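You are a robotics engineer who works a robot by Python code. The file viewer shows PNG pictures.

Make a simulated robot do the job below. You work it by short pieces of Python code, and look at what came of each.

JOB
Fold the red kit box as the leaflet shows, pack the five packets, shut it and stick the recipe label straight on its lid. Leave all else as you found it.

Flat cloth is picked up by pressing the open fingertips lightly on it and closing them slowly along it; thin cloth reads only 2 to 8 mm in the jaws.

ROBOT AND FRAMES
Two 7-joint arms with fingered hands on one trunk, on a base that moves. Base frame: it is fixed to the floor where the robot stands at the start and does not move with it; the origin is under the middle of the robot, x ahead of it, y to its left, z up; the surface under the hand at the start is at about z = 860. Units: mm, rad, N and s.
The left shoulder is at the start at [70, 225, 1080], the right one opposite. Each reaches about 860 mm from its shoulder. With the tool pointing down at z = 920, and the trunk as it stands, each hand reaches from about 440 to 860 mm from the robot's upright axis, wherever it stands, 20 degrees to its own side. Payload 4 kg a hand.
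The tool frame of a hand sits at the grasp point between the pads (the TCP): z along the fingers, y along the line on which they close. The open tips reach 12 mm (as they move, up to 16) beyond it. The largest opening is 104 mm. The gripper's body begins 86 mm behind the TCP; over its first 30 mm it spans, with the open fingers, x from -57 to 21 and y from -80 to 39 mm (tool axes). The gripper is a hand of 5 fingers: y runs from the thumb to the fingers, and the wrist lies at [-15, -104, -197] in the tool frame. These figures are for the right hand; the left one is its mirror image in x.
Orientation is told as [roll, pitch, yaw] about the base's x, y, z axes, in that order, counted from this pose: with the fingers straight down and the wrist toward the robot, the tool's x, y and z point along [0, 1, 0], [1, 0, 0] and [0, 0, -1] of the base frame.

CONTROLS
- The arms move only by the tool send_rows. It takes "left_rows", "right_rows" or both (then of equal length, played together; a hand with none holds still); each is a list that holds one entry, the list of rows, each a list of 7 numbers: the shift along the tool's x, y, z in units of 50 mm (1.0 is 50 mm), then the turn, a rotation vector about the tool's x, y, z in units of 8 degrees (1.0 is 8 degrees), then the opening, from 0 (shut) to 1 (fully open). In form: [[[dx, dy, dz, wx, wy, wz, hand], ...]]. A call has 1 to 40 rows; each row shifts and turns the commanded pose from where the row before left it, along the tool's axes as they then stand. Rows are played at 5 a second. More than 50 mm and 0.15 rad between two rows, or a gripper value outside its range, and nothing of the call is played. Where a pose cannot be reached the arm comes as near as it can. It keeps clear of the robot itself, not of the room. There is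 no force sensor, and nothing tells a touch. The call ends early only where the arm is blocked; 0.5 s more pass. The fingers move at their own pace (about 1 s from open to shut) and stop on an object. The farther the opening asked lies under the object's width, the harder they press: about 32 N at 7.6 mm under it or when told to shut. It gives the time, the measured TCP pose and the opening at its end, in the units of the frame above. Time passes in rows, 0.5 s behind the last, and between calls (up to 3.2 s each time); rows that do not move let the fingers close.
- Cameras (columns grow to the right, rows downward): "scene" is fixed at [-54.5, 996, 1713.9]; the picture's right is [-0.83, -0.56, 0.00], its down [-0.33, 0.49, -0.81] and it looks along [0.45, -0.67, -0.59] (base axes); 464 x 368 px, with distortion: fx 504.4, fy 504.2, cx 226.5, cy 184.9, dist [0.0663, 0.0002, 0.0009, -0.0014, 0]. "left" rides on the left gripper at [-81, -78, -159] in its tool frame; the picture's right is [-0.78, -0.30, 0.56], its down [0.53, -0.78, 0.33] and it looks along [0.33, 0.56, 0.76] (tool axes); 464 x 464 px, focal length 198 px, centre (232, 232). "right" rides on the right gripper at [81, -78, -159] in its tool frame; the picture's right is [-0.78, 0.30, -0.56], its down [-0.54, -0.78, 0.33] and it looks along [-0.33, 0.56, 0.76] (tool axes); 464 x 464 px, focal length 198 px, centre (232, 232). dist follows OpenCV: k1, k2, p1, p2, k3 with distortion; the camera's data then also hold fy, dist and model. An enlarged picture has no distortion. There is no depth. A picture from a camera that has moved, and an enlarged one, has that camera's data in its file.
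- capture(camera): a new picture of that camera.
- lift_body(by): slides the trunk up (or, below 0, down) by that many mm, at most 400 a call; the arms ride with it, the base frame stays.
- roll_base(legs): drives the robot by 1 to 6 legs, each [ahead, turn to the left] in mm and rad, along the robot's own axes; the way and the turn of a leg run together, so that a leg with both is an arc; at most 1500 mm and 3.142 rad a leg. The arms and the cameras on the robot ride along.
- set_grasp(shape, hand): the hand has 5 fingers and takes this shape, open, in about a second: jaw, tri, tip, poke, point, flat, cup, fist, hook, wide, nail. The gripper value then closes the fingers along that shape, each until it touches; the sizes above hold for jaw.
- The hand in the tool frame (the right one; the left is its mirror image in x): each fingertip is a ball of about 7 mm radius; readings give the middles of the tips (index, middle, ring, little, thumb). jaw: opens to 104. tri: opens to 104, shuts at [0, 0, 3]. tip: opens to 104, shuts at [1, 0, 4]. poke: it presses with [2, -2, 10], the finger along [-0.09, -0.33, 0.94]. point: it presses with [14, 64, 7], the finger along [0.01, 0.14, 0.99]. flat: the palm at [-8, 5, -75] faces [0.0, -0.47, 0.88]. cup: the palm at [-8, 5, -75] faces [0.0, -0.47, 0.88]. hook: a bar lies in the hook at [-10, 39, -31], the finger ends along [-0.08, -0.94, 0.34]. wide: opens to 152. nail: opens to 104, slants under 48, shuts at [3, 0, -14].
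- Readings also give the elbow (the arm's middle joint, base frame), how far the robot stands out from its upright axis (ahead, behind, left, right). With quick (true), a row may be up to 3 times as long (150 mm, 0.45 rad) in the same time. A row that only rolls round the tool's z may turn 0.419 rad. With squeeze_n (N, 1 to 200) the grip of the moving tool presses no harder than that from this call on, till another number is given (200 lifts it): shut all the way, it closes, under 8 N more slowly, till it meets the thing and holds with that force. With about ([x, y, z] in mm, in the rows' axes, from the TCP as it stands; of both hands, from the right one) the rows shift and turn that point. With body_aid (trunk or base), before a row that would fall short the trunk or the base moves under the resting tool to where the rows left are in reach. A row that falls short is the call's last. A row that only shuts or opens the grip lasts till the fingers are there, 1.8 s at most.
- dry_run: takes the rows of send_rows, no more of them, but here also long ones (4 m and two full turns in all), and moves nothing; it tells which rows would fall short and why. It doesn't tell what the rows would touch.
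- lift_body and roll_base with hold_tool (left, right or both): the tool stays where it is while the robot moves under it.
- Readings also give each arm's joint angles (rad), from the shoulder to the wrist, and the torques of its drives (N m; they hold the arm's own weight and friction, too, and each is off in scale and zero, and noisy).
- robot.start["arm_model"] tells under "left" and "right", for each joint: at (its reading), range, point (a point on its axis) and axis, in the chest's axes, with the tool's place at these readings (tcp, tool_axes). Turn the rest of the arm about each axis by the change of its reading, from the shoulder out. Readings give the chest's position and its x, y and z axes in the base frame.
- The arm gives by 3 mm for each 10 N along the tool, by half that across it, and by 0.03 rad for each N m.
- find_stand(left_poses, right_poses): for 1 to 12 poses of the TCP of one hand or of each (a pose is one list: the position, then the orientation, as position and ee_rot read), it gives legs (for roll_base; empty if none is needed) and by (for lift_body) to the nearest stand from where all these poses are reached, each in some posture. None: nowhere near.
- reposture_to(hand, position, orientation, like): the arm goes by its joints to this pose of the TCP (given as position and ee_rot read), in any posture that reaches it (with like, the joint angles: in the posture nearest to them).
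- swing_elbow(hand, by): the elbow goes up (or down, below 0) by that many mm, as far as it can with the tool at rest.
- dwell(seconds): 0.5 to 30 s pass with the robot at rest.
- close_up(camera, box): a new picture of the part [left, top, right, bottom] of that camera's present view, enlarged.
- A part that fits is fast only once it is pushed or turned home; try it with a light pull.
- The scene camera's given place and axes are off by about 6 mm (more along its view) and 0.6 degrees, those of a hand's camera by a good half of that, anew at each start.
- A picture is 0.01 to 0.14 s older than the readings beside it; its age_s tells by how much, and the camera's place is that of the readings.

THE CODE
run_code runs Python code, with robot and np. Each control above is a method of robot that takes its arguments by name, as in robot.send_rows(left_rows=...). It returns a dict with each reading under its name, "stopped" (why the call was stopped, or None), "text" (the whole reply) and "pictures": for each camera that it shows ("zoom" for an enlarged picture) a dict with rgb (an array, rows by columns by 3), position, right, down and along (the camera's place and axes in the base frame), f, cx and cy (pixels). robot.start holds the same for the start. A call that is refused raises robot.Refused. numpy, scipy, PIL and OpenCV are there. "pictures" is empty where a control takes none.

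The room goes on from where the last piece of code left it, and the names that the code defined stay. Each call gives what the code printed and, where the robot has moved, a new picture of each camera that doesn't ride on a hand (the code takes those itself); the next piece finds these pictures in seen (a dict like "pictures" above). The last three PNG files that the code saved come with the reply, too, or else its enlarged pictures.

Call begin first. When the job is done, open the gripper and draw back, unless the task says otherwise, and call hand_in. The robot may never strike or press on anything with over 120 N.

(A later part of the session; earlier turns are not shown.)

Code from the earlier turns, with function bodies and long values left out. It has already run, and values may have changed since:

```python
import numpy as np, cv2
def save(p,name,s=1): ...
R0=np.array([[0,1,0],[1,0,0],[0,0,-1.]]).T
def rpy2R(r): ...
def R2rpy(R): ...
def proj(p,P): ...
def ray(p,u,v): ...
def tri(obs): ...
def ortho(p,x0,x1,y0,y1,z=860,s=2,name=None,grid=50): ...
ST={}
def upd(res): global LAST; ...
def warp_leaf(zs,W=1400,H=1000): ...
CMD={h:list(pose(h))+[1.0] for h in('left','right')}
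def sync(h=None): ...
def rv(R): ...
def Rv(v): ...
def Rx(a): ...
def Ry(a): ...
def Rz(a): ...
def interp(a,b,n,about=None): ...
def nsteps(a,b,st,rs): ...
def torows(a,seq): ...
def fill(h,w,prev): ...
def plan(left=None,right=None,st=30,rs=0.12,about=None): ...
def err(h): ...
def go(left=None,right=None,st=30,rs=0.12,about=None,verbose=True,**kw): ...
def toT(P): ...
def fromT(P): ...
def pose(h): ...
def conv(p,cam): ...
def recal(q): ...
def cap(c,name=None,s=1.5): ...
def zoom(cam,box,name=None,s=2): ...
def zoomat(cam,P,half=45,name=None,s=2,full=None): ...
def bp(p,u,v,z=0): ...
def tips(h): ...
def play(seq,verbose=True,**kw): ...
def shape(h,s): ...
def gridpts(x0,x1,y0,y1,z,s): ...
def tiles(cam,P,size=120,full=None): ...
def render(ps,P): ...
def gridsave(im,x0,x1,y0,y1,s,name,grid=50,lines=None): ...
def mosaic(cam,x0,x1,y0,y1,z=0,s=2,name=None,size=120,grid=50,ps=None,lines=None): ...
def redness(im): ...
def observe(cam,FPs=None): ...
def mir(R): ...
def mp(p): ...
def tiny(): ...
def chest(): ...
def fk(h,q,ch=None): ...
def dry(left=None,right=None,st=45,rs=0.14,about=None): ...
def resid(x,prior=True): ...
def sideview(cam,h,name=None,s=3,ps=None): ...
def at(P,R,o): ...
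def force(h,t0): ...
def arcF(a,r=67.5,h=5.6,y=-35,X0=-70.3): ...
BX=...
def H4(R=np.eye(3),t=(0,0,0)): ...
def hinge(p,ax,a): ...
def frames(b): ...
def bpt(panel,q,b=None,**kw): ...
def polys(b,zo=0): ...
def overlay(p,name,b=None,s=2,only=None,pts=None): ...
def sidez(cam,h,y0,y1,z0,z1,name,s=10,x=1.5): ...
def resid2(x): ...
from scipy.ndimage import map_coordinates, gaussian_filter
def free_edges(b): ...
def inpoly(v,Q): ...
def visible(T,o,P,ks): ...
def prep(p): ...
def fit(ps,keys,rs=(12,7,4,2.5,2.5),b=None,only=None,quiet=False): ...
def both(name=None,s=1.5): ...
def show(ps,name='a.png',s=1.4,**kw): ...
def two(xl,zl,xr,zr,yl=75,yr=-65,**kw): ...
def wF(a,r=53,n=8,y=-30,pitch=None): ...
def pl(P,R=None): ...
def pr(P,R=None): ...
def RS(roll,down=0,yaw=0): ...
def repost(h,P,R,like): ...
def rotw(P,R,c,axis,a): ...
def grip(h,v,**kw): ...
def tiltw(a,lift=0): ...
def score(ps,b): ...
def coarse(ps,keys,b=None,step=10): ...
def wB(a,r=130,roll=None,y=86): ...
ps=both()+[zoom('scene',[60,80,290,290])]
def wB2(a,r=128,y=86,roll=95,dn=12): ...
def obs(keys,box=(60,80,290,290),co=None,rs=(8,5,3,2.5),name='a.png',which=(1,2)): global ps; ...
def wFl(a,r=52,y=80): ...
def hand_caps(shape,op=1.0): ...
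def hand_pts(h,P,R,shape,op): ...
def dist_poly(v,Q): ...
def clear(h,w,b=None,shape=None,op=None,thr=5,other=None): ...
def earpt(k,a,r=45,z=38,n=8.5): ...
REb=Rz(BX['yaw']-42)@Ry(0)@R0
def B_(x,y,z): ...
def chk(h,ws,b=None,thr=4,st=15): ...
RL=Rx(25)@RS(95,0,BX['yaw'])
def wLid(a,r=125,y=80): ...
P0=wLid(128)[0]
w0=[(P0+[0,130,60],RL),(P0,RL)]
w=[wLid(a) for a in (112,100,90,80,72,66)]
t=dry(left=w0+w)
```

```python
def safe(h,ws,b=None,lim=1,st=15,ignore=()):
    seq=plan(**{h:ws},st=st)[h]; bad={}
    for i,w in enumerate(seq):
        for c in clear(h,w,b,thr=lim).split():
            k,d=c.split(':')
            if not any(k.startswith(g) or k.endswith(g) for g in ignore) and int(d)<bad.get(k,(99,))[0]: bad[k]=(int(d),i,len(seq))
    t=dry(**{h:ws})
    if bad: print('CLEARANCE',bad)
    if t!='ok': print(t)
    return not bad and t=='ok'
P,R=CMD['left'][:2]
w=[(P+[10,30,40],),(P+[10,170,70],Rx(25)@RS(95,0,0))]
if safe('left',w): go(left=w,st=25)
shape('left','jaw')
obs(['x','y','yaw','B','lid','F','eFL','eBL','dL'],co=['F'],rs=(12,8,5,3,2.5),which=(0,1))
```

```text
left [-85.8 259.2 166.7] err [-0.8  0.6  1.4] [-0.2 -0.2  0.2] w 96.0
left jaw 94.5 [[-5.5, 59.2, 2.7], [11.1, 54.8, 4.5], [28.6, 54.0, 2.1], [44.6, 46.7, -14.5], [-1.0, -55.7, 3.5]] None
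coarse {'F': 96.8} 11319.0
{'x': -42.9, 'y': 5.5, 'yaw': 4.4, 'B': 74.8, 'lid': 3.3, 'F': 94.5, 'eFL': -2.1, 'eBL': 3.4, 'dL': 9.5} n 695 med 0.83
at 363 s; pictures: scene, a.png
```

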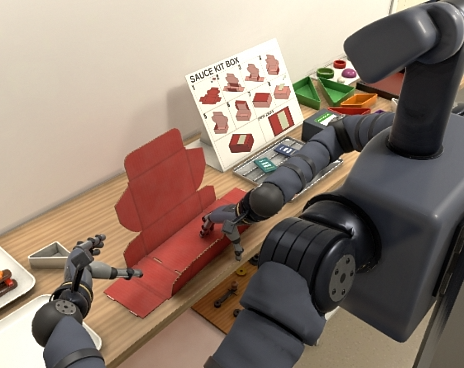

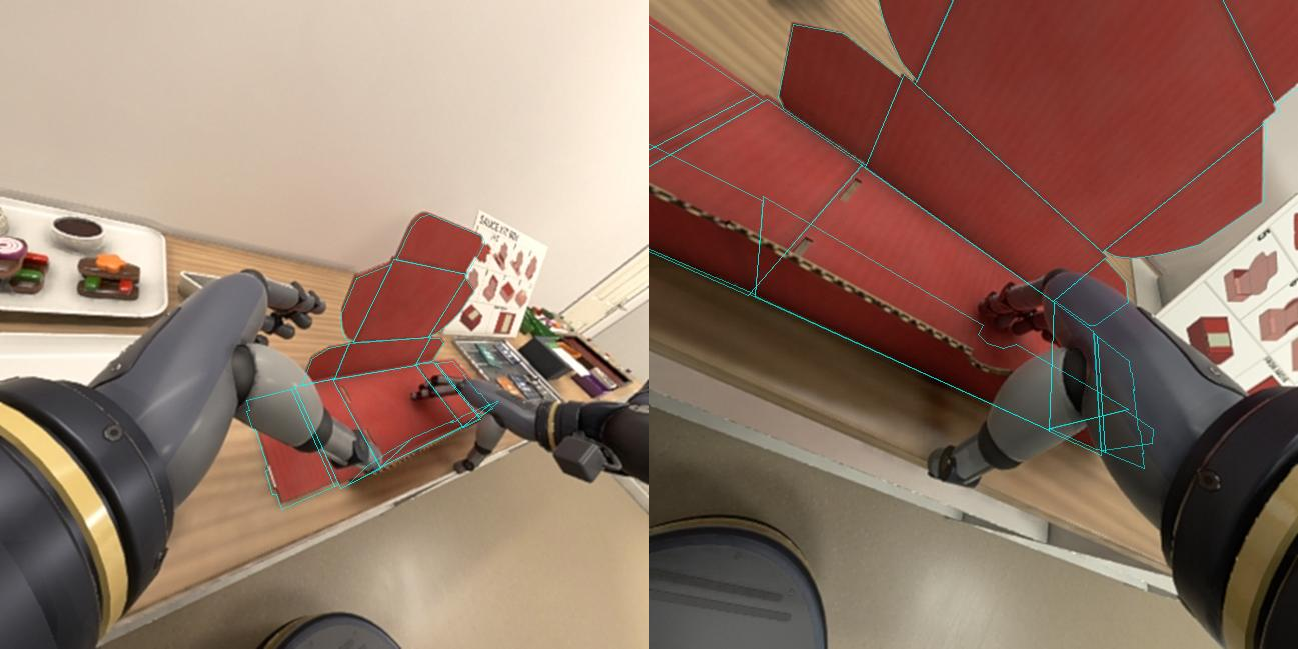

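```python
KIDS={'F':['F','eFL','eFR'],'B':['B','eBL','eBR','lid','dL','dR','tuck'],'lid':['lid','dL','dR','tuck'],'SL':['SL','s1L','s2L'],'SR':['SR','s1R','s2R'],'s1L':['s1L','s2L'],'s1R':['s1R','s2R']}
def escore(ps,b,only):
    E=[e for e in free_edges(dict(b,**{k:0 for k in only if k in b})) if e[0] in only]; ks=np.array([e[0] for e in E]); T=frames(b)
    M=np.array([T[k] for k in ks]); P=np.einsum('nij,nj->ni',M,np.array([e[1] for e in E]))[:,:3]; D=np.einsum('nij,nj->ni',M,np.array([e[2] for e in E]))[:,:3]; tot=0
    for p in ps:
        prep(p); uv=proj(p,P); t=proj(p,P+D)-uv; n=np.stack([-t[:,1],t[:,0]],1); n/=np.linalg.norm(n,axis=1)[:,None]+1e-9
        H,W=p['red'].shape; sc=p['f']/np.maximum((P-p['position'])@p['along'],1)
        ok=(uv[:,0]>3)&(uv[:,1]>3)&(uv[:,0]<W-3)&(uv[:,1]<H-3)&visible(T,p['position'],P,ks)
        s=np.linspace(-1,1,7)[None]*np.maximum(2*sc,1.5)[:,None]; q=uv[:,None]+s[...,None]*n[:,None]-0.5
        def smp(im,d): return map_coordinates(im,[q[...,1]+d*n[:,None,1],q[...,0]+d*n[:,None,0]],order=1,mode='nearest')
        r1,r2,l1,l2=smp(p['red'],1.5),smp(p['red'],-1.5),smp(p['lab'],1.5),smp(p['lab'],-1.5)
        g=np.minimum(abs(r1-r2)+1.5*np.minimum(abs(l1-l2),0.5)*np.minimum(r1,r2),0.7).max(1); tot+=(g-0.1)[ok].sum()
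    return tot
def scan(k,lo,hi,step=2,pics=None):
    a=np.arange(lo,hi+.1,step); s=[escore(pics or ps,dict(BX,**{k:x}),KIDS.get(k,[k])) for x in a]; BX[k]=float(a[np.argmax(s)]); return BX[k]
BX.update(eFL=0,eBL=0); print(scan('F',50,110)); fit(ps,['x','y','yaw','B','lid','F','eFL','eBL','dL'],rs=(4,2.5))
BF=dict(BX,lid=0)
def wB3(a,r=130,y=84):
    R=Rx(15)@RS(min(a+8,102),0,BF['yaw'])
    return (at(bpt('B',(66.7+r,y,-9),b=BF,B=a),R,(0,52,4)),R,0.85)
for a in (68,80,100,110,118): print(a,clear('left',wB3(a),dict(BX,B=max(a,75))))
P0=wB3(68)[0]; w0=[(P0+[-10,130,30],wB3(68)[1],0.85),wB3(68)]
print(safe('left',w0)); tiny()
```

```text
82.0
{'x': -42.9, 'y': 5.5, 'yaw': 4.4, 'B': 74.8, 'lid': 3.4, 'F': 82.2, 'eFL': 1.2, 'eBL': 3.2, 'dL': 9.5} n 760 med 0.84
68 palm-dL:-2
80 palm-dL:-7 idx-dL:-6 mid-dL:-2 idx-lid:3 ring-dL:3 mid-lid:5
100 palm-dL:-3 idx-dL:0 mid-dL:2 ring-lid:4 idx-lid:4 mid-lid:4 ring-dL:4
110 ring-lid:-1 palm-dL:-1 ring-dL:0 lit-dL:1 mid-lid:2 mid-dL:3 idx-dL:4 idx-lid:5
118 ring-lid:-4 lit-dL:-4 ring-dL:-4 mid-lid:0 palm-dL:2 mid-dL:3
CLEARANCE {'palm-dL': (-2, 15, 16)}
False
at 365 s; pictures: scene, t.png
```

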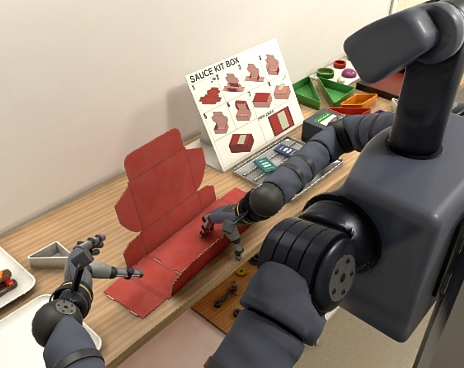

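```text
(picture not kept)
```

```python
def wB3(a,r=130,y=90):
    R=Rx(12)@RS(min(a+8,102),0,BF['yaw'])
    return (at(bpt('B',(66.7+r,y,-9),b=BF,B=a),R,(0,37,4)),R,0.58)
for a in (70,80,100,110,118): print(a,clear('left',wB3(a),dict(BX,B=max(a,75),lid=0)))
P0=wB3(70)[0]; w0=[(P0+[-5,130,30],wB3(70)[1],0.58),wB3(70)]
if safe('left',w0):
    go(left=w0,st=20,verbose=False); go(left=[wB3(a) for a in (80,90,100,108,114,118)],st=8)
    BX.update(B=120,lid=0); obs(['x','y','yaw','B','lid'],co=['B','lid'],name=None)
    upd(robot.dwell(seconds=2))
    go(left=[wB3(a) for a in (110,100,92,85)],st=8,verbose=False)
    BX.update(B=95,lid=0); obs(['x','y','yaw','B','lid'],co=['B','lid'],which=(1,2))
```

```text
70 
80 idx-lid:0 idx-dL:2 mid-lid:3 palm-dL:4 mid-dL:4
100 idx-lid:1 mid-lid:1 ring-lid:3 ring-dL:3 idx-dL:3 mid-dL:3
110 ring-lid:-2 ring-dL:-2 mid-lid:0 lit-dL:0 mid-dL:1 idx-lid:2 idx-dL:4
118 ring-lid:-5 lit-dL:-5 ring-dL:-5 mid-lid:-2 mid-dL:0 idx-lid:2 idx-dL:5
left [-72.4  98.3 112.9] err [ 0.2 -0.7  1.2] [-0.1 -0.3  0.1] w 60.1
coarse {'B': 118.9, 'lid': 1.7} 19403.0
{'x': -41.4, 'y': 6.4, 'yaw': 4.9, 'B': 117.1, 'lid': 6.2} n 614 med 0.93
coarse {'B': 92.1, 'lid': 2.6} 14243.0
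{'x': -42.2, 'y': 4.2, 'yaw': 4.8, 'B': 91.5, 'lid': 2.6} n 580 med 0.63
at 380 s; pictures: scene, a.png
```

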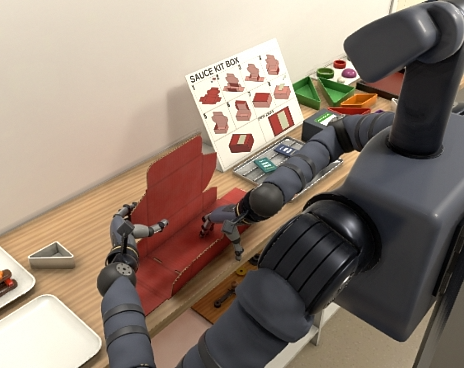

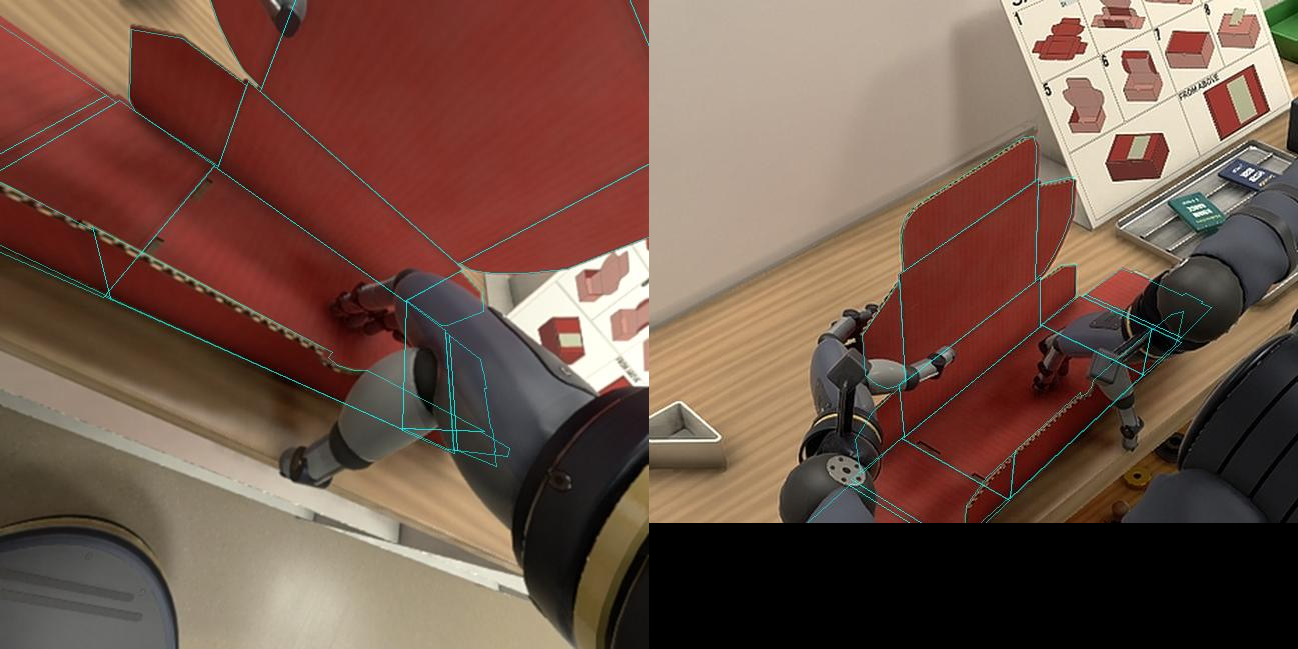

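```python
go(left=[wB3(a) for a in (100,110,117,121)],st=8,verbose=False); upd(robot.dwell(seconds=2.5))
go(left=[wB3(a) for a in (110,100,92,87)],st=8,verbose=False)
BX.update(B=95); obs(['x','y','yaw','B','lid'],name=None)
P,R=CMD['left'][:2]
w=[(P+[-10,60,10],),(P+[-10,150,50],),((-80,270,170),Rz(-75)@Ry(-15)@R0)]
if safe('left',w): go(left=w,st=25,rs=0.14)
shape('left','point')
obs(['x','y','yaw','B','lid','F'],name=None)
def RLp(yaw=-80,pitch=-8): return Rz(BX['yaw']+yaw)@Ry(pitch)@R0
def wFl(a,r=54,y=85): return pl(bpt('F',(-66.7-r,y,-8.5),F=a),RLp(-65,-5))
for a in (70,82,100,110,120): print(a,clear('left',wFl(a),dict(BX,F=max(a,82))))
print(ST['left_joint angles']); tiny()
```

```text
{'x': -42.2, 'y': 5.1, 'yaw': 4.7, 'B': 94.9, 'lid': 3.8} n 589 med 0.81
left [-79.4 270.1 169.6] err [ 0.6  0.1 -0.4] [-0.  -0.4  0.2] w 60.2
left point 0.1 [[-14.3, 64.1, -1.6], [8.9, -7.7, -52.7], [25.5, -10.7, -58.4], [37.2, -10.2, -59.7], [-18.7, 32.8, -27.3]] None
{'x': -42.2, 'y': 5.9, 'yaw': 4.4, 'B': 96.0, 'lid': 2.7, 'F': 80.7} n 721 med 0.76
70 
82 idx-F:-4 tip-F:-3
100 tip-F:0 idx-F:0
110 tip-F:0 idx-F:3
120 tip-F:0 idx-F:5
[0.431, 1.021, -0.232, 1.826, 1.845, -1.342, -0.901]
at 397 s; pictures: scene, t.png
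```

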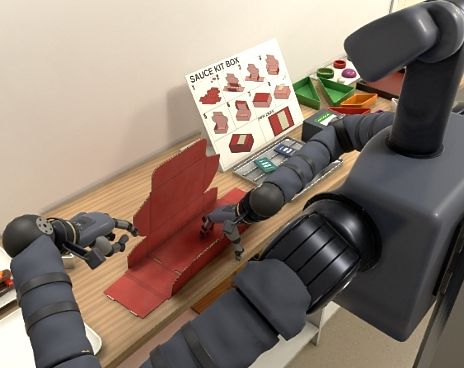

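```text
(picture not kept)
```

```python
P0,R_=wFl(66); w0=[(P0+[-5,30,70],R_),(P0+[-5,0,25],R_),(P0,R_)]
if safe('left',w0):
    go(left=w0,st=25,verbose=False); go(left=[wFl(a) for a in (80,95,105,113,119,123)],st=7)
    BX.update(F=120); obs(['x','y','yaw','F'],name=None); upd(robot.dwell(seconds=2.5))
    go(left=[wFl(a) for a in (110,95,80)],st=8,verbose=False)
    P,R=CMD['left'][:2]; go(left=[(P+[-15,0,15],),(P+[-15,110,50],)],verbose=False)
    BX.update(F=94); obs(['x','y','yaw','F','B'],which=(0,1))
def RB(yaw=0,pitch=0): return Rz(BX['yaw']+yaw)@Ry(pitch)@R0
wr=(B_(-66.7+9.5-33,64,11),RB(),0.5); print(clear('right',wr))
for a in (-12,0,30,60,90,110,125): print(a,clear('left',pl(earpt('eFL',a,r=50,z=14),RLp()),dict(BX,eFL=max(a,0),F=min(BX['F'],92)),other=wr))
```

```text
left [-113.6  147.5   46.1] err [-1.7 -0.7  1.6] [-0.3 -0.3 -0.7] w 95.9
{'x': -41.3, 'y': 5.7, 'yaw': 4.1, 'F': 119.7} n 614 med 0.7
{'x': -42.2, 'y': 7.0, 'yaw': 3.6, 'F': 93.6, 'B': 95.2} n 655 med 0.72
idx-base:-1 mid-base:-1 lit-F:0 ring-F:0 idx-F:0 mid-F:0 mid-table:1 idx-table:2 ring-base:3
-12 
0 idx-eFL:-3 tip-eFL:-1
30 tip-eFL:-1 idx-eFL:-1
60 tip-eFL:0 idx-eFL:0 tip-SL:4
90 tip-eFL:0 idx-eFL:0 tip-SL:3 tip-base:4
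110 tip-eFL:0 idx-eFL:1 tip-base:3 palm-dL:3
125 tip-eFL:0 idx-eFL:1 tip-base:3 palm-dL:5
at 412 s; pictures: scene, a.png
```

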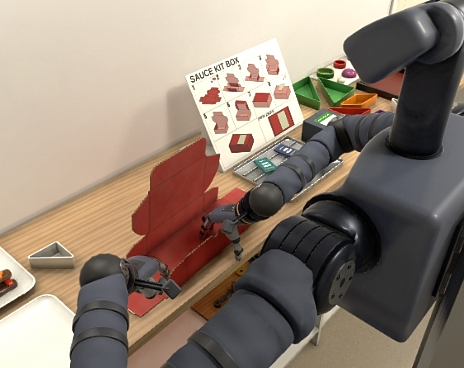

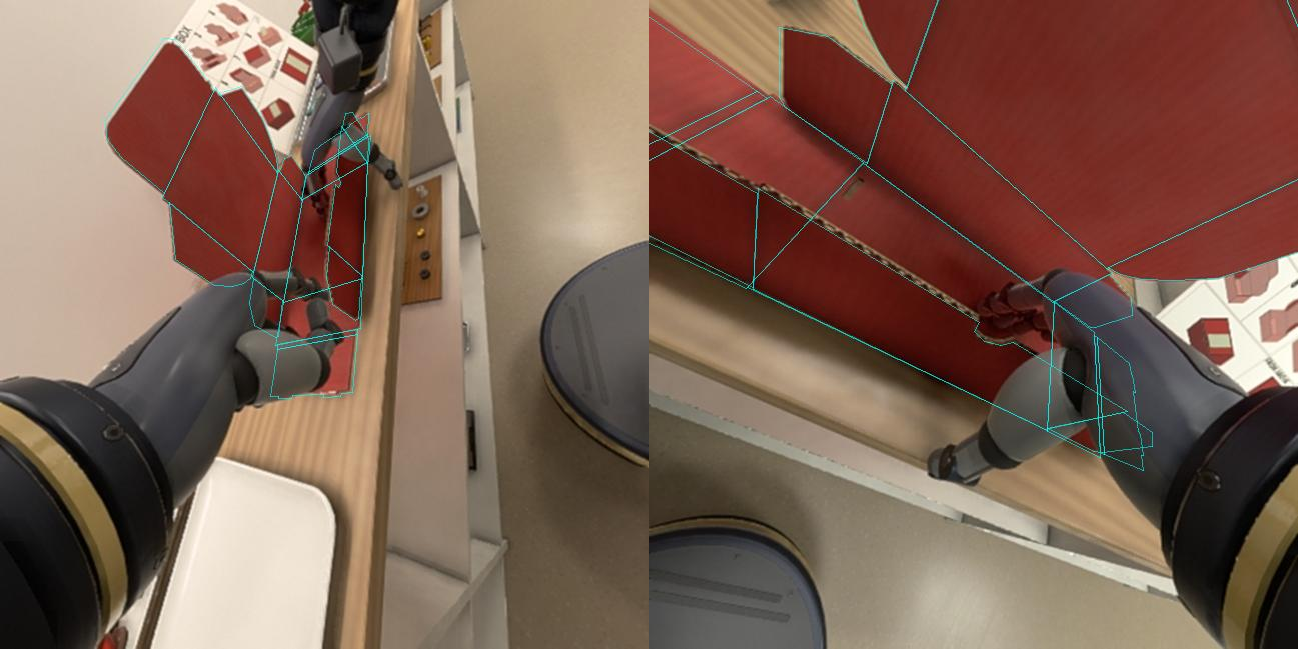

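```python
go(right=[(CMD['right'][0]*[1,1,0]+[0,0,22],)],st=6,verbose=False)
wr=[(B_(-66.7+20-33,64,22),RB(),0.5),(B_(-66.7+11-33,64,20),RB(),0.5)]
if safe('right',wr):
    go(right=wr,st=15,verbose=False); upd(robot.dwell(seconds=.5)); t0r=np.array(ST['right_joint torques'])
    go(right=[(B_(-66.7+10-33,64,3),RB(),0.5)],st=4); print(force('right',t0r))
obs(['x','y','yaw','F','B'],name=None)
def wE(k,a,r=50,z=14,R=None): 
    b=dict(BX); BXs=dict(BX); BX.update(F=91,B=91); P=earpt(k,a,r=r,z=z); BX.update(BXs)
    return pl(P,R if R is not None else RLp()) if k[-1]=='L' else pr(P,R)
P0,R_=wE('eFL',-12); w0=[(P0+[0,25,70],R_),(P0+[0,8,25],R_),(P0,R_)]
if safe('left',w0):
    go(left=w0,st=20,verbose=False); t0=np.array(ST['left_joint torques'])
    for a in (10,20,30):
        go(left=[wE('eFL',a)],st=4,verbose=False); print(a,force('left',t0),err('left')[0])
    BX['eFL']=25; obs(['x','y','yaw','F','eFL'],which=(0,1))
```

```text
CLEARANCE {'lit-F': (1, 7, 8)}
{'x': -41.6, 'y': 6.0, 'yaw': 3.5, 'F': 93.4, 'B': 95.2} n 699 med 0.88
10 [-1.29  2.65  0.75] [0.98 1.39 0.41]
20 [-1.36  0.71 -0.67] [-0.65  0.63 -0.44]
30 [-2.32  2.13 -0.04] [ 1.2   1.63 -0.99]
{'x': -32.8, 'y': 6.4, 'yaw': -1.2, 'F': 93.0, 'eFL': 10.5} n 587 med 0.81
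at 423 s; pictures: scene, a.png
```

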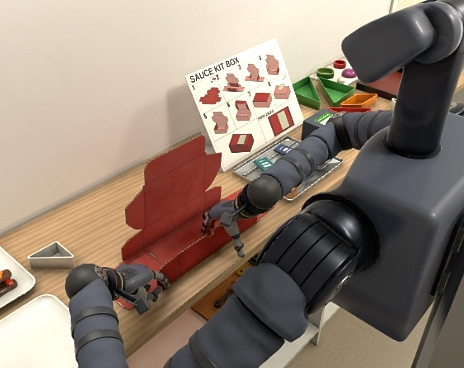

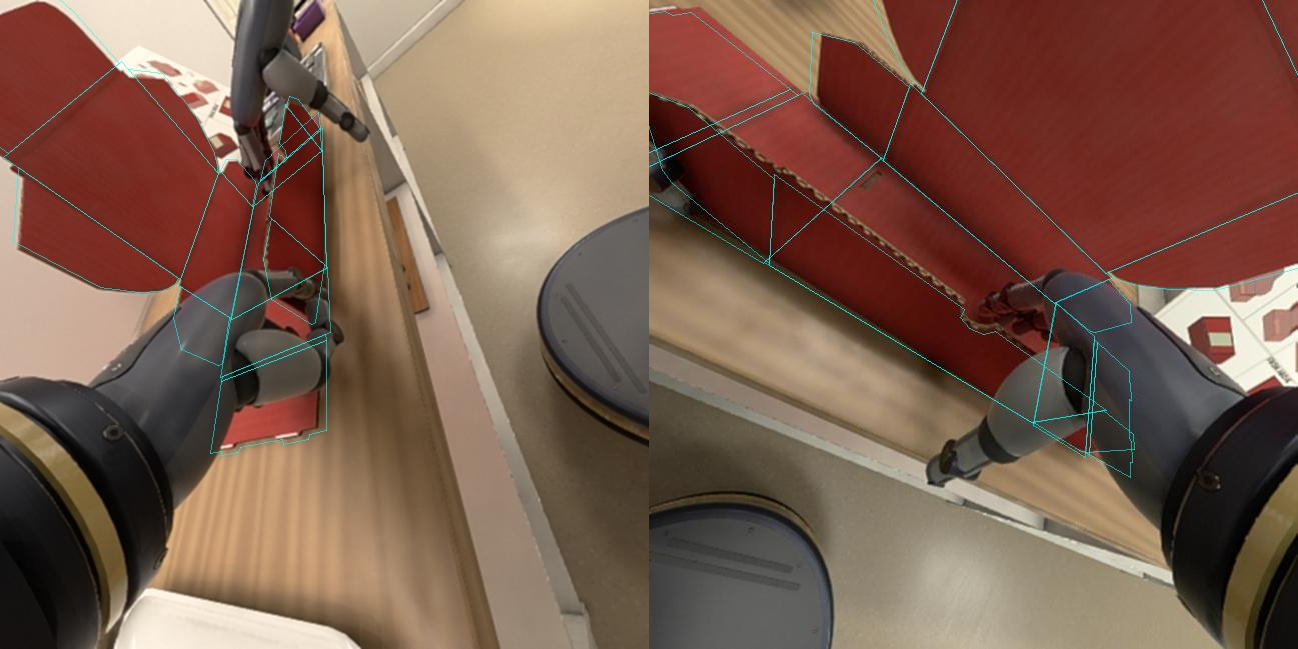

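```python
class Abort(Exception): pass
def sgo(h,ws,st=20,rs=0.12,lim=0,ignore=(),b=None,**kw):
    if not safe(h,ws,b=b,lim=lim,ignore=ignore): raise Abort('not safe')
    if not go(**{h:ws},st=st,rs=rs,verbose=False,**kw): raise Abort('stopped')
    e,a=err(h)
    if np.linalg.norm(e)>5 or np.linalg.norm(a)>2.5: print(h,'large err',e,a)
P,R=CMD['left'][:2]; go(left=[(P+[-15,10,0],)],verbose=False)
BX['eFL']=3; obs(['x','y','yaw','F','eFL','B'],name=None)
sgo('right',[(B_(-66.7+22-33,64,22),RB(),0.5),(B_(-66.7+12-33,64,20),RB(),0.5)],st=15)
upd(robot.dwell(seconds=.5)); t0r=np.array(ST['right_joint torques'])
go(right=[(B_(-66.7+10-33,64,3),RB(),0.5)],st=4); print(force('right',t0r))
obs(['x','y','yaw','F','B','eFL'],name=None)
go(left=[wE('eFL',-5)],st=6,verbose=False); t0=np.array(ST['left_joint torques'])
for a in (10,20,30,45):
    go(left=[wE('eFL',a)],st=4,verbose=False); print(a,force('left',t0),err('left')[0])
BX['eFL']=38; obs(['x','y','yaw','F','eFL'],which=(0,1))
```

```text
{'x': -32.5, 'y': 5.8, 'yaw': -2.1, 'F': 93.2, 'eFL': 1.8, 'B': 93.7} n 702 med 0.75
right [-118.2   74.2   12.2] err [1.6 1.3 9.2] [ 0.6 -1.6 -0.1] w 51.2
[ 3.76 -1.53 18.09]
{'x': -32.5, 'y': 5.1, 'yaw': -1.3, 'F': 90.1, 'B': 94.0, 'eFL': -0.6} n 582 med 0.76
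10 [-2.28  0.57  1.7 ] [ 0.27  1.13 -0.99]
20 [-2.83  1.51  2.06] [ 0.84  0.89 -1.24]
30 [-2.15  1.85  1.09] [ 0.95  0.44 -1.49]
45 [-3.92  2.53  1.67] [ 0.29  0.08 -0.19]
{'x': -32.3, 'y': 4.8, 'yaw': -1.3, 'F': 88.7, 'eFL': 43.4} n 643 med 0.63
at 437 s; pictures: scene, a.png
```

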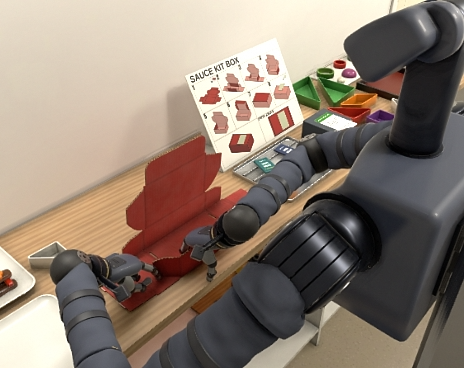

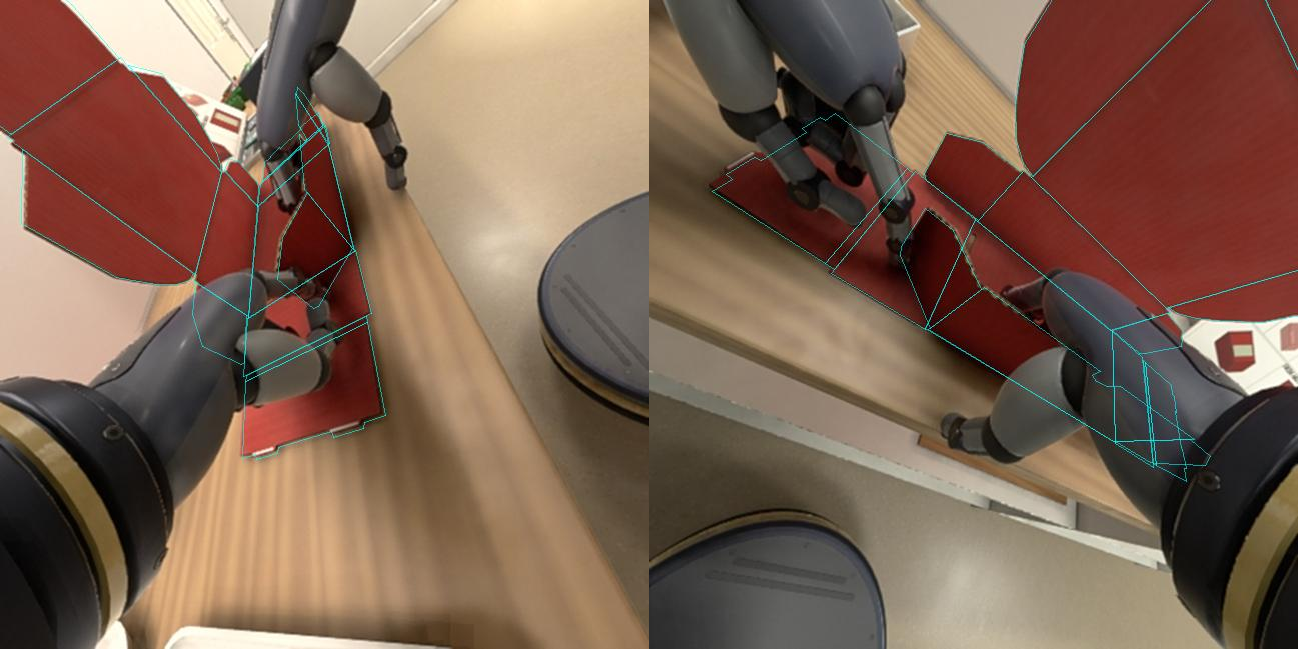

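```python
for a in (90,110,124): print(a,clear('left',wE('eFL',a),dict(BX,eFL=a)))
go(left=[wE('eFL',a) for a in (55,65,75,85,95,105,113,119,124)],st=5); print(force('left',t0))
BX['eFL']=120; obs(['x','y','yaw','F','eFL'],which=(0,1)); upd(robot.dwell(seconds=2.5))
go(left=[wE('eFL',a) for a in (112,100,88,75)],st=8,verbose=False)
BX['eFL']=92; obs(['x','y','yaw','F','eFL'],name=None)
```

```text
90 tip-eFL:0 idx-eFL:0 tip-SL:5
110 tip-eFL:0 idx-eFL:1 palm-dL:4 tip-base:5
124 tip-eFL:0 idx-eFL:1 tip-base:5
left [-46.4 153.3   3.4] err [ 0.2  0.7 -1.1] [0.1 0.  0. ] w 96.1
[-5.51  8.6   2.23]
{'x': -32.5, 'y': 5.0, 'yaw': -1.4, 'F': 88.3, 'eFL': 121.6} n 580 med 0.59
{'x': -31.8, 'y': 4.9, 'yaw': -1.4, 'F': 88.0, 'eFL': 88.0} n 623 med 0.63
at 446 s; pictures: scene, a.png
```

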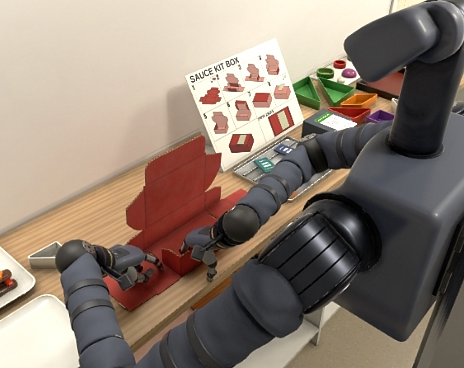

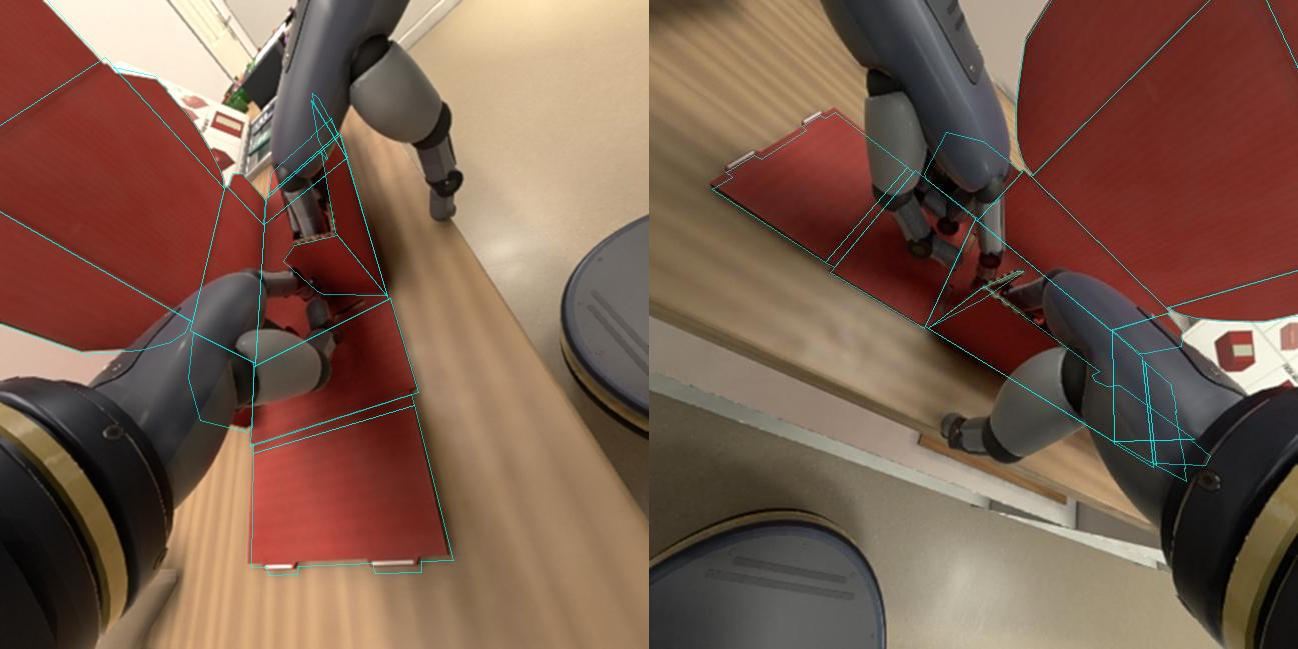

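```python
go(left=[wE('eFL',a) for a in (90,105,117,124,128)],st=6,verbose=False); upd(robot.dwell(seconds=2.5))
go(left=[wE('eFL',a) for a in (112,100,88,75)],st=8,verbose=False)
BX['eFL']=92; obs(['x','y','yaw','F','eFL'],name=None)
P,R=CMD['left'][:2]; sgo('left',[(P+[0,40,10],),(P+[0,90,30],)])
go(right=[(CMD['right'][0]*[1,1,0]+[1.5,0,22],)],st=6,verbose=False)
obs(['x','y','yaw','F','eFL','B','lid','dL'],name=None)
for op in (0.65,0.75,0.85):
    wr=(B_(66.7-13-(7+52*op),62,12),RB(0,-2),op); print(op,clear('right',wr))
for a in (-12,0,30,60,90,110,125): print(a,clear('left',wE('eBL',a,r=53,R=RLp(-80,-12)),dict(BX,eBL=max(a,0),B=min(BX['B'],92)),other=wr))
tiny()
```

```text
{'x': -32.4, 'y': 5.4, 'yaw': -1.4, 'F': 89.1, 'eFL': 95.5} n 627 med 0.51
{'x': -32.2, 'y': 5.6, 'yaw': -1.3, 'F': 90.0, 'eFL': 96.6, 'B': 95.1, 'lid': 1.2, 'dL': 8.3} n 710 med 0.67
0.65 lit-B:-7 ring-B:-6 idx-B:-6 mid-B:-6 lit-lid:-5 ring-lid:-2 idx-lid:-1 mid-lid:-1 thumb-base:0 mid-base:1 idx-base:2 palm-lid:2 thumb-table:3 idx-table:4 mid-table:4
0.75 lit-B:-4 ring-B:-4 idx-B:-4 mid-B:-4 lit-lid:-4 thumb-base:0 mid-base:1 ring-lid:1 idx-base:2 idx-lid:2 mid-lid:2 thumb-table:3 idx-table:4 mid-table:4
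0.85 thumb-F:-3 lit-B:-2 lit-lid:-2 ring-B:-1 idx-B:-1 mid-B:-1 thumb-base:0 mid-base:1 idx-base:2 thumb-table:2 ring-lid:3 mid-table:4 idx-lid:5 mid-lid:5 idx-table:5
-12 
0 tip-eBL:0 idx-eBL:2
30 tip-eBL:0 idx-eBL:2
60 tip-eBL:0 idx-eBL:2
90 tip-eBL:0 idx-eBL:1 tip-SL:5
110 tip-eBL:0 idx-eBL:0 palm-dL:4 tip-base:5
125 palm-dL:-6 ring-dL:-2 tip-eBL:0 idx-eBL:0 lit-dL:4 tip-base:5
at 456 s; pictures: scene, t.png
```

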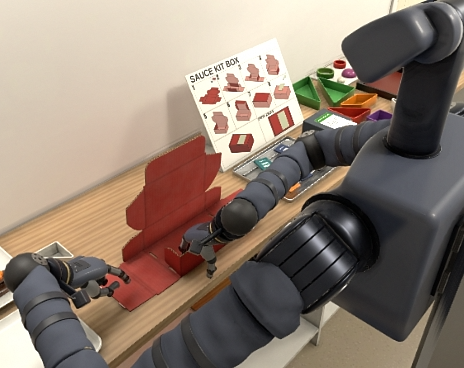

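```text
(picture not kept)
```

```python
for yw,pt,z in((-75,-18,17),(-80,-22,20),(-70,-22,20),(-65,-15,16)):
    print(yw,pt,z,[clear('left',wE('eBL',a,r=55,z=z,R=RLp(yw,pt)),dict(BX,eBL=max(a,0),B=91),other=False,thr=3) for a in (0,90,126)])
sgo('right',[(B_(-80,58,25),RB(),0.5),(B_(-80,58,90),RB(),0.4),(B_(-8,58,90),RB(),0.25),(B_(0,60,22),RB(),0.3),(B_(2,62,20),RB(0,-1),0.75)],lim=-2)
upd(robot.dwell(seconds=.5)); t0r=np.array(ST['right_joint torques'])
go(right=[(B_(4,62,3),RB(0,0),0.75)],st=4); print(force('right',t0r))
obs(['x','y','yaw','F','eFL','B','lid'],which=(0,1))
```

```text
-75 -18 17 ['tip-eBL:0 idx-eBL:1', 'tip-eBL:0 idx-eBL:3', 'tip-eBL:0 idx-eBL:1 palm-dL:1']
-80 -22 20 ['tip-eBL:0 idx-eBL:1', 'tip-eBL:0', 'tip-eBL:0 idx-eBL:2']
-70 -22 20 ['tip-eBL:0 idx-eBL:0', 'tip-eBL:0', 'tip-eBL:0 idx-eBL:3']
-65 -15 16 ['tip-eBL:0 idx-eBL:0', 'tip-eBL:0 idx-eBL:2', 'tip-eBL:0 idx-eBL:1']
right [-25.7  67.2  14.2] err [ 1.  -0.3 11.2] [ 0.2 -0.4 -0.3] w 78.5
[ 0.74 -3.2  15.79]
{'x': -29.5, 'y': 6.5, 'yaw': -3.2, 'F': 88.5, 'eFL': 94.2, 'B': 85.9, 'lid': 5.0} n 690 med 0.66
at 461 s; pictures: scene, a.png
```

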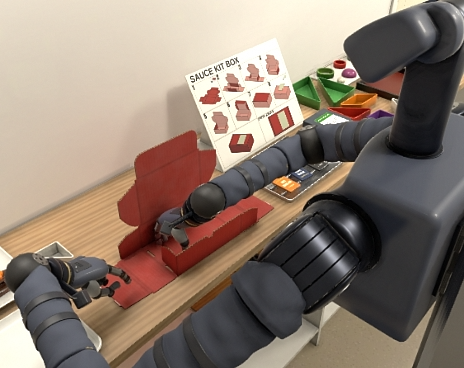

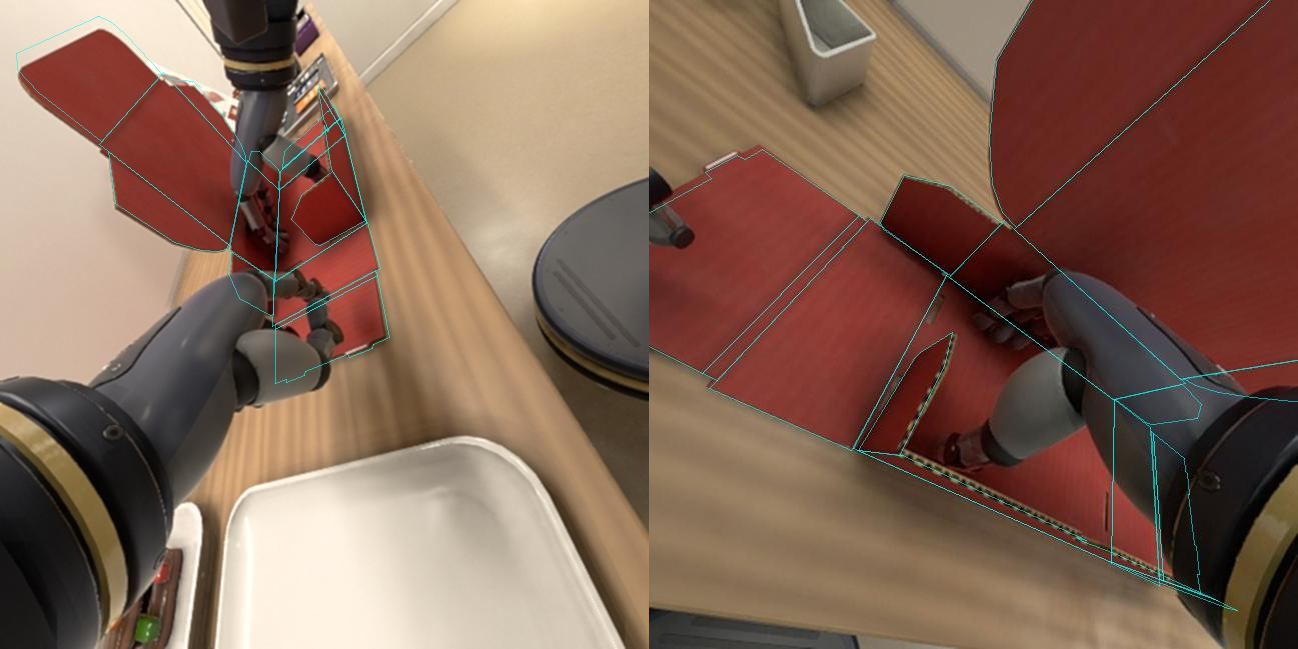

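```python
def wE(k,a,r=50,z=14,R=None):
    BXs=dict(BX); BX.update(F=min(BX['F'],91),B=min(BX['B'],91)); P=earpt(k,a,r=r,z=z); BX.update(BXs)
    return pl(P,R if R is not None else RLp()) if k[-1]=='L' else pr(P,R)
def wb(a): return wE('eBL',a,r=54,z=18,R=RLp(-72,-18))
P0,R_=wb(-12)
sgo('left',[(P0+[-60,60,40],R_),(P0+[5,50,25],R_),(P0+[5,15,5],R_),(P0,R_)],st=20)
t0=np.array(ST['left_joint torques'])
go(left=[wb(a) for a in (0,10,20,30,45,60)],st=5); print(force('left',t0))
BX['eBL']=56; obs(['x','y','yaw','B','eBL','lid'],name=None)
if abs(BX['eBL']-56)>12: show(ps[:2]); raise Abort
go(left=[wb(a) for a in (70,80,90,100,110,117,122,126)],st=5); print(force('left',t0))
BX['eBL']=122; obs(['x','y','yaw','B','eBL'],which=(0,1)); upd(robot.dwell(seconds=2.5))
go(left=[wb(a) for a in (112,100,88,75)],st=8,verbose=False)
BX['eBL']=92; obs(['x','y','yaw','B','eBL'],name=None)
```

```text
left [  2.2 206.5   1.1] err [ 0.6  1.3 -0.6] [ 0.3 -0.1  0.2] w 0.0
[ 7.45 -2.03 -2.23]
{'x': -29.1, 'y': 6.6, 'yaw': -3.2, 'B': 86.2, 'eBL': 58.3, 'lid': 4.4} n 745 med 0.61
left [ -6.6 148.    1.1] err [ 0.8  1.6 -0.7] [ 0.3 -0.1  0.1] w 95.8
[0.11 2.46 1.31]
{'x': -29.3, 'y': 6.3, 'yaw': -3.2, 'B': 86.2, 'eBL': 123.7} n 608 med 0.57
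{'x': -28.8, 'y': 6.2, 'yaw': -3.2, 'B': 86.0, 'eBL': 93.7} n 780 med 0.7
at 474 s; pictures: scene, a.png
```

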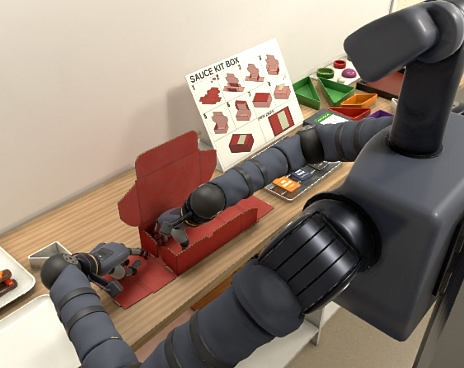

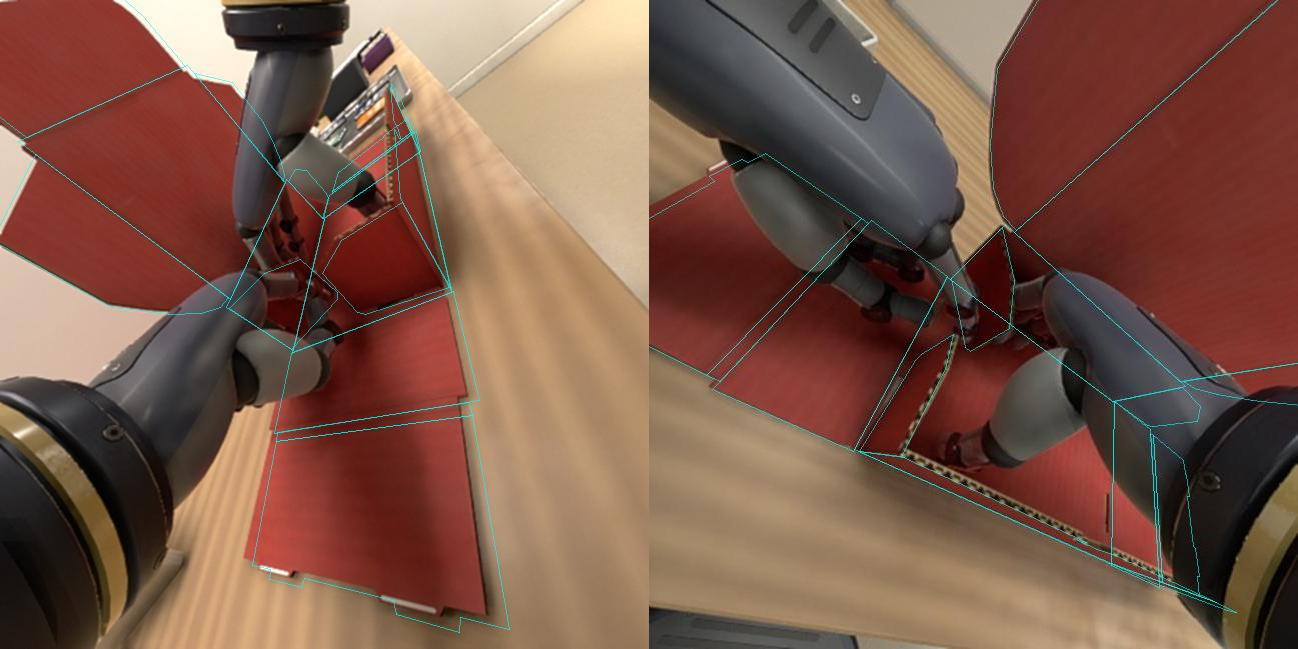

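```python
P,R=CMD['left'][:2]; sgo('left',[(P+[0,40,10],),(P+[-20,100,70],),((-70,270,170),Rz(-45)@Ry(-10)@R0)],st=25)
go(right=[(B_(1,62,20),RB(),0.7),(B_(-4,60,25),RB(),0.3)],st=6,verbose=False)
sgo('right',[(B_(-8,55,95),RB(),0.25),(B_(-50,-80,130),RB(20,-5),0.25),(B_(-60,-250,170),RB(65,-10),0.25)],lim=-1,st=25)
shape('right','point'); shape('left','jaw')
go(left=[((-90,150,150),Rz(-15)@R0,0.5)],verbose=False)
obs(['x','y','yaw','F','B','eFL','eBL','lid','tuck','dL','dR','eFR','eBR'],which=(0,1)); print(ST['left_joint angles'],ST['right_joint angles'])
```

```text
right point 0.3 [[14.1, 68.0, -1.9], [-10.0, -7.2, -52.1], [-25.5, -9.5, -59.9], [-36.6, -10.2, -61.6], [19.9, 33.3, -27.5]] None
left jaw 93.7 [[-7.0, 59.1, 3.0], [11.2, 50.9, 4.4], [26.9, 50.6, 1.7], [42.6, 45.8, -14.1], [-1.3, -55.8, 3.7]] None
{'x': -25.7, 'y': 6.0, 'yaw': -3.4, 'F': 88.3, 'B': 84.9, 'eFL': 94.7, 'eBL': 95.9, 'lid': 5.9, 'tuck': 0.4, 'dL': 10.2, 'dR': 2.1, 'eFR': -0.9, 'eBR': 0.2} n 942 med 0.67
[0.663, 0.714, -0.686, 2.313, 0.665, -1.672, 0.761] [1.253, 1.415, -1.361, 2.087, 1.908, -0.777, -0.607]
at 487 s; pictures: scene, a.png
```

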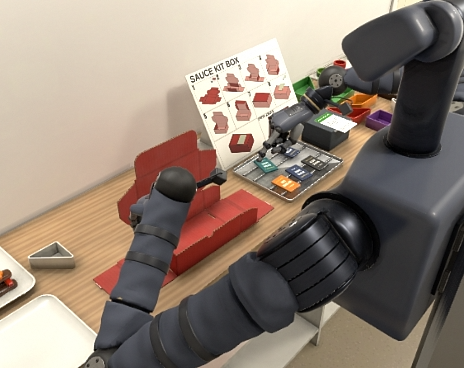

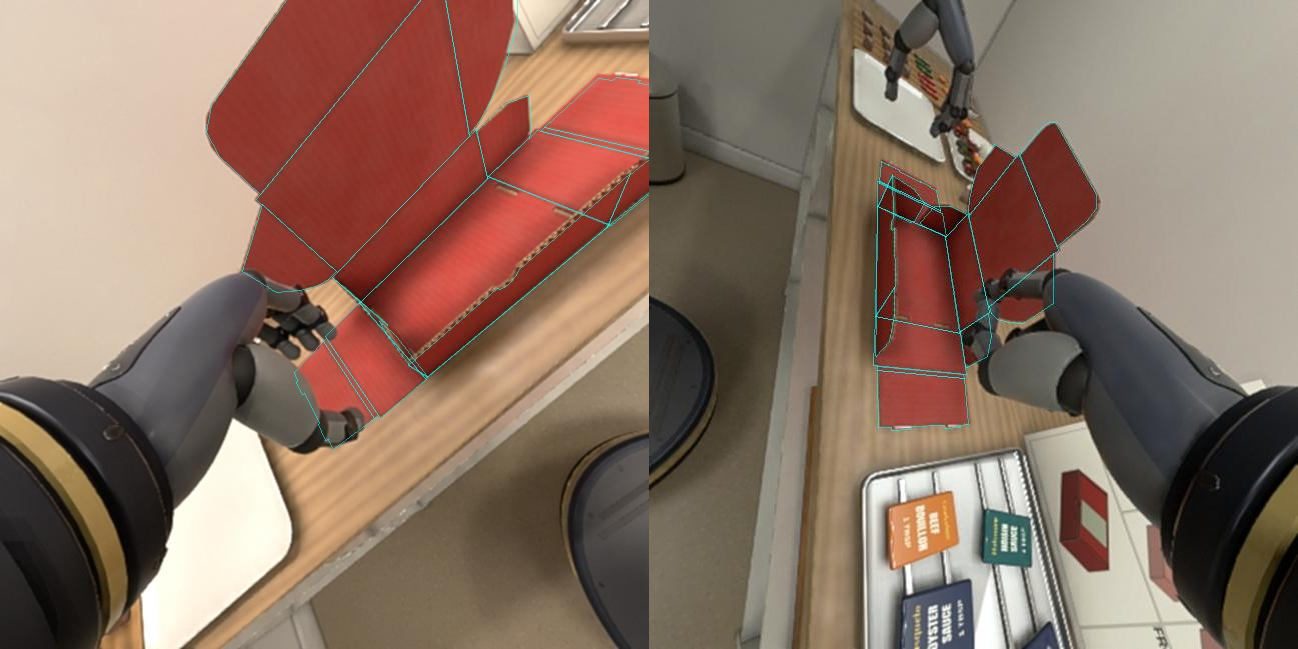

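```python
sgo('left',[(B_(-86,-20,100),RB(),0.5),(B_(-84,-64,90),RB(),0.5),(B_(-84,-64,24),RB(),0.5),(B_(-66.7+12.5-33,-64,20),RB(),0.5)],lim=-1)
upd(robot.dwell(seconds=.5)); t0=np.array(ST['left_joint torques'])
go(left=[(B_(-66.7+11-33,-64,2),RB(),0.5)],st=4); print(force('left',t0))
obs(['x','y','yaw','F','B'],name=None)
def RRp(yaw=80,pitch=-8): return Rz(BX['yaw']+yaw)@Ry(pitch)@R0
def wf(a): return wE('eFR',a,r=51,z=14,R=RRp(78,-10))
P0,R_=wf(-12)
sgo('right',[(P0+[0,-40,90],R_),(P0+[0,-8,25],R_),(P0,R_)])
go(right=[wf(a) for a in (0,10,20,30,45,60)],st=5)
BX['eFR']=56; obs(['x','y','yaw','F','eFR'],name=None)
if abs(BX['eFR']-56)>12: show(ps[:2]); raise Abort
print(clear('right',wf(127),dict(BX,eFR=127)))
go(right=[wf(a) for a in (70,80,90,100,110,117,122,126)],st=5)
BX['eFR']=122; obs(['x','y','yaw','F','eFR'],which=(0,1)); upd(robot.dwell(seconds=2.5))
go(right=[wf(a) for a in (112,100,88,75)],st=8,verbose=False)
BX['eFR']=92; obs(['x','y','yaw','F','eFR'],name=None)
```

```text
left [-115.7  -53.5   12.7] err [ 2.4 -0.9 10.7] [-0.6 -1.9  0.1] w 52.0
[ 0.47  2.93 25.11]
{'x': -26.0, 'y': 6.2, 'yaw': -3.4, 'F': 88.1, 'B': 84.9} n 768 med 0.87
right [ -64.5 -191.7    3.1] err [ 0.3  1.  -1.4] [-0.2 -0.1  0.1] w 95.9
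{'x': -25.5, 'y': 5.8, 'yaw': -3.5, 'F': 87.5, 'eFR': 59.8} n 675 med 0.67
tip-eFR:0 idx-eFR:2 idx-other:4 tip-other:5
right [ -55.2 -137.5    6.6] err [-0.2  0.1  1.4] [-0.2 -0.1  0. ] w 95.9
{'x': -25.6, 'y': 5.5, 'yaw': -3.4, 'F': 87.5, 'eFR': 122.2} n 666 med 0.62
{'x': -25.7, 'y': 5.9, 'yaw': -3.4, 'F': 87.1, 'eFR': 90.8} n 668 med 0.66
at 508 s; pictures: scene, a.png
```

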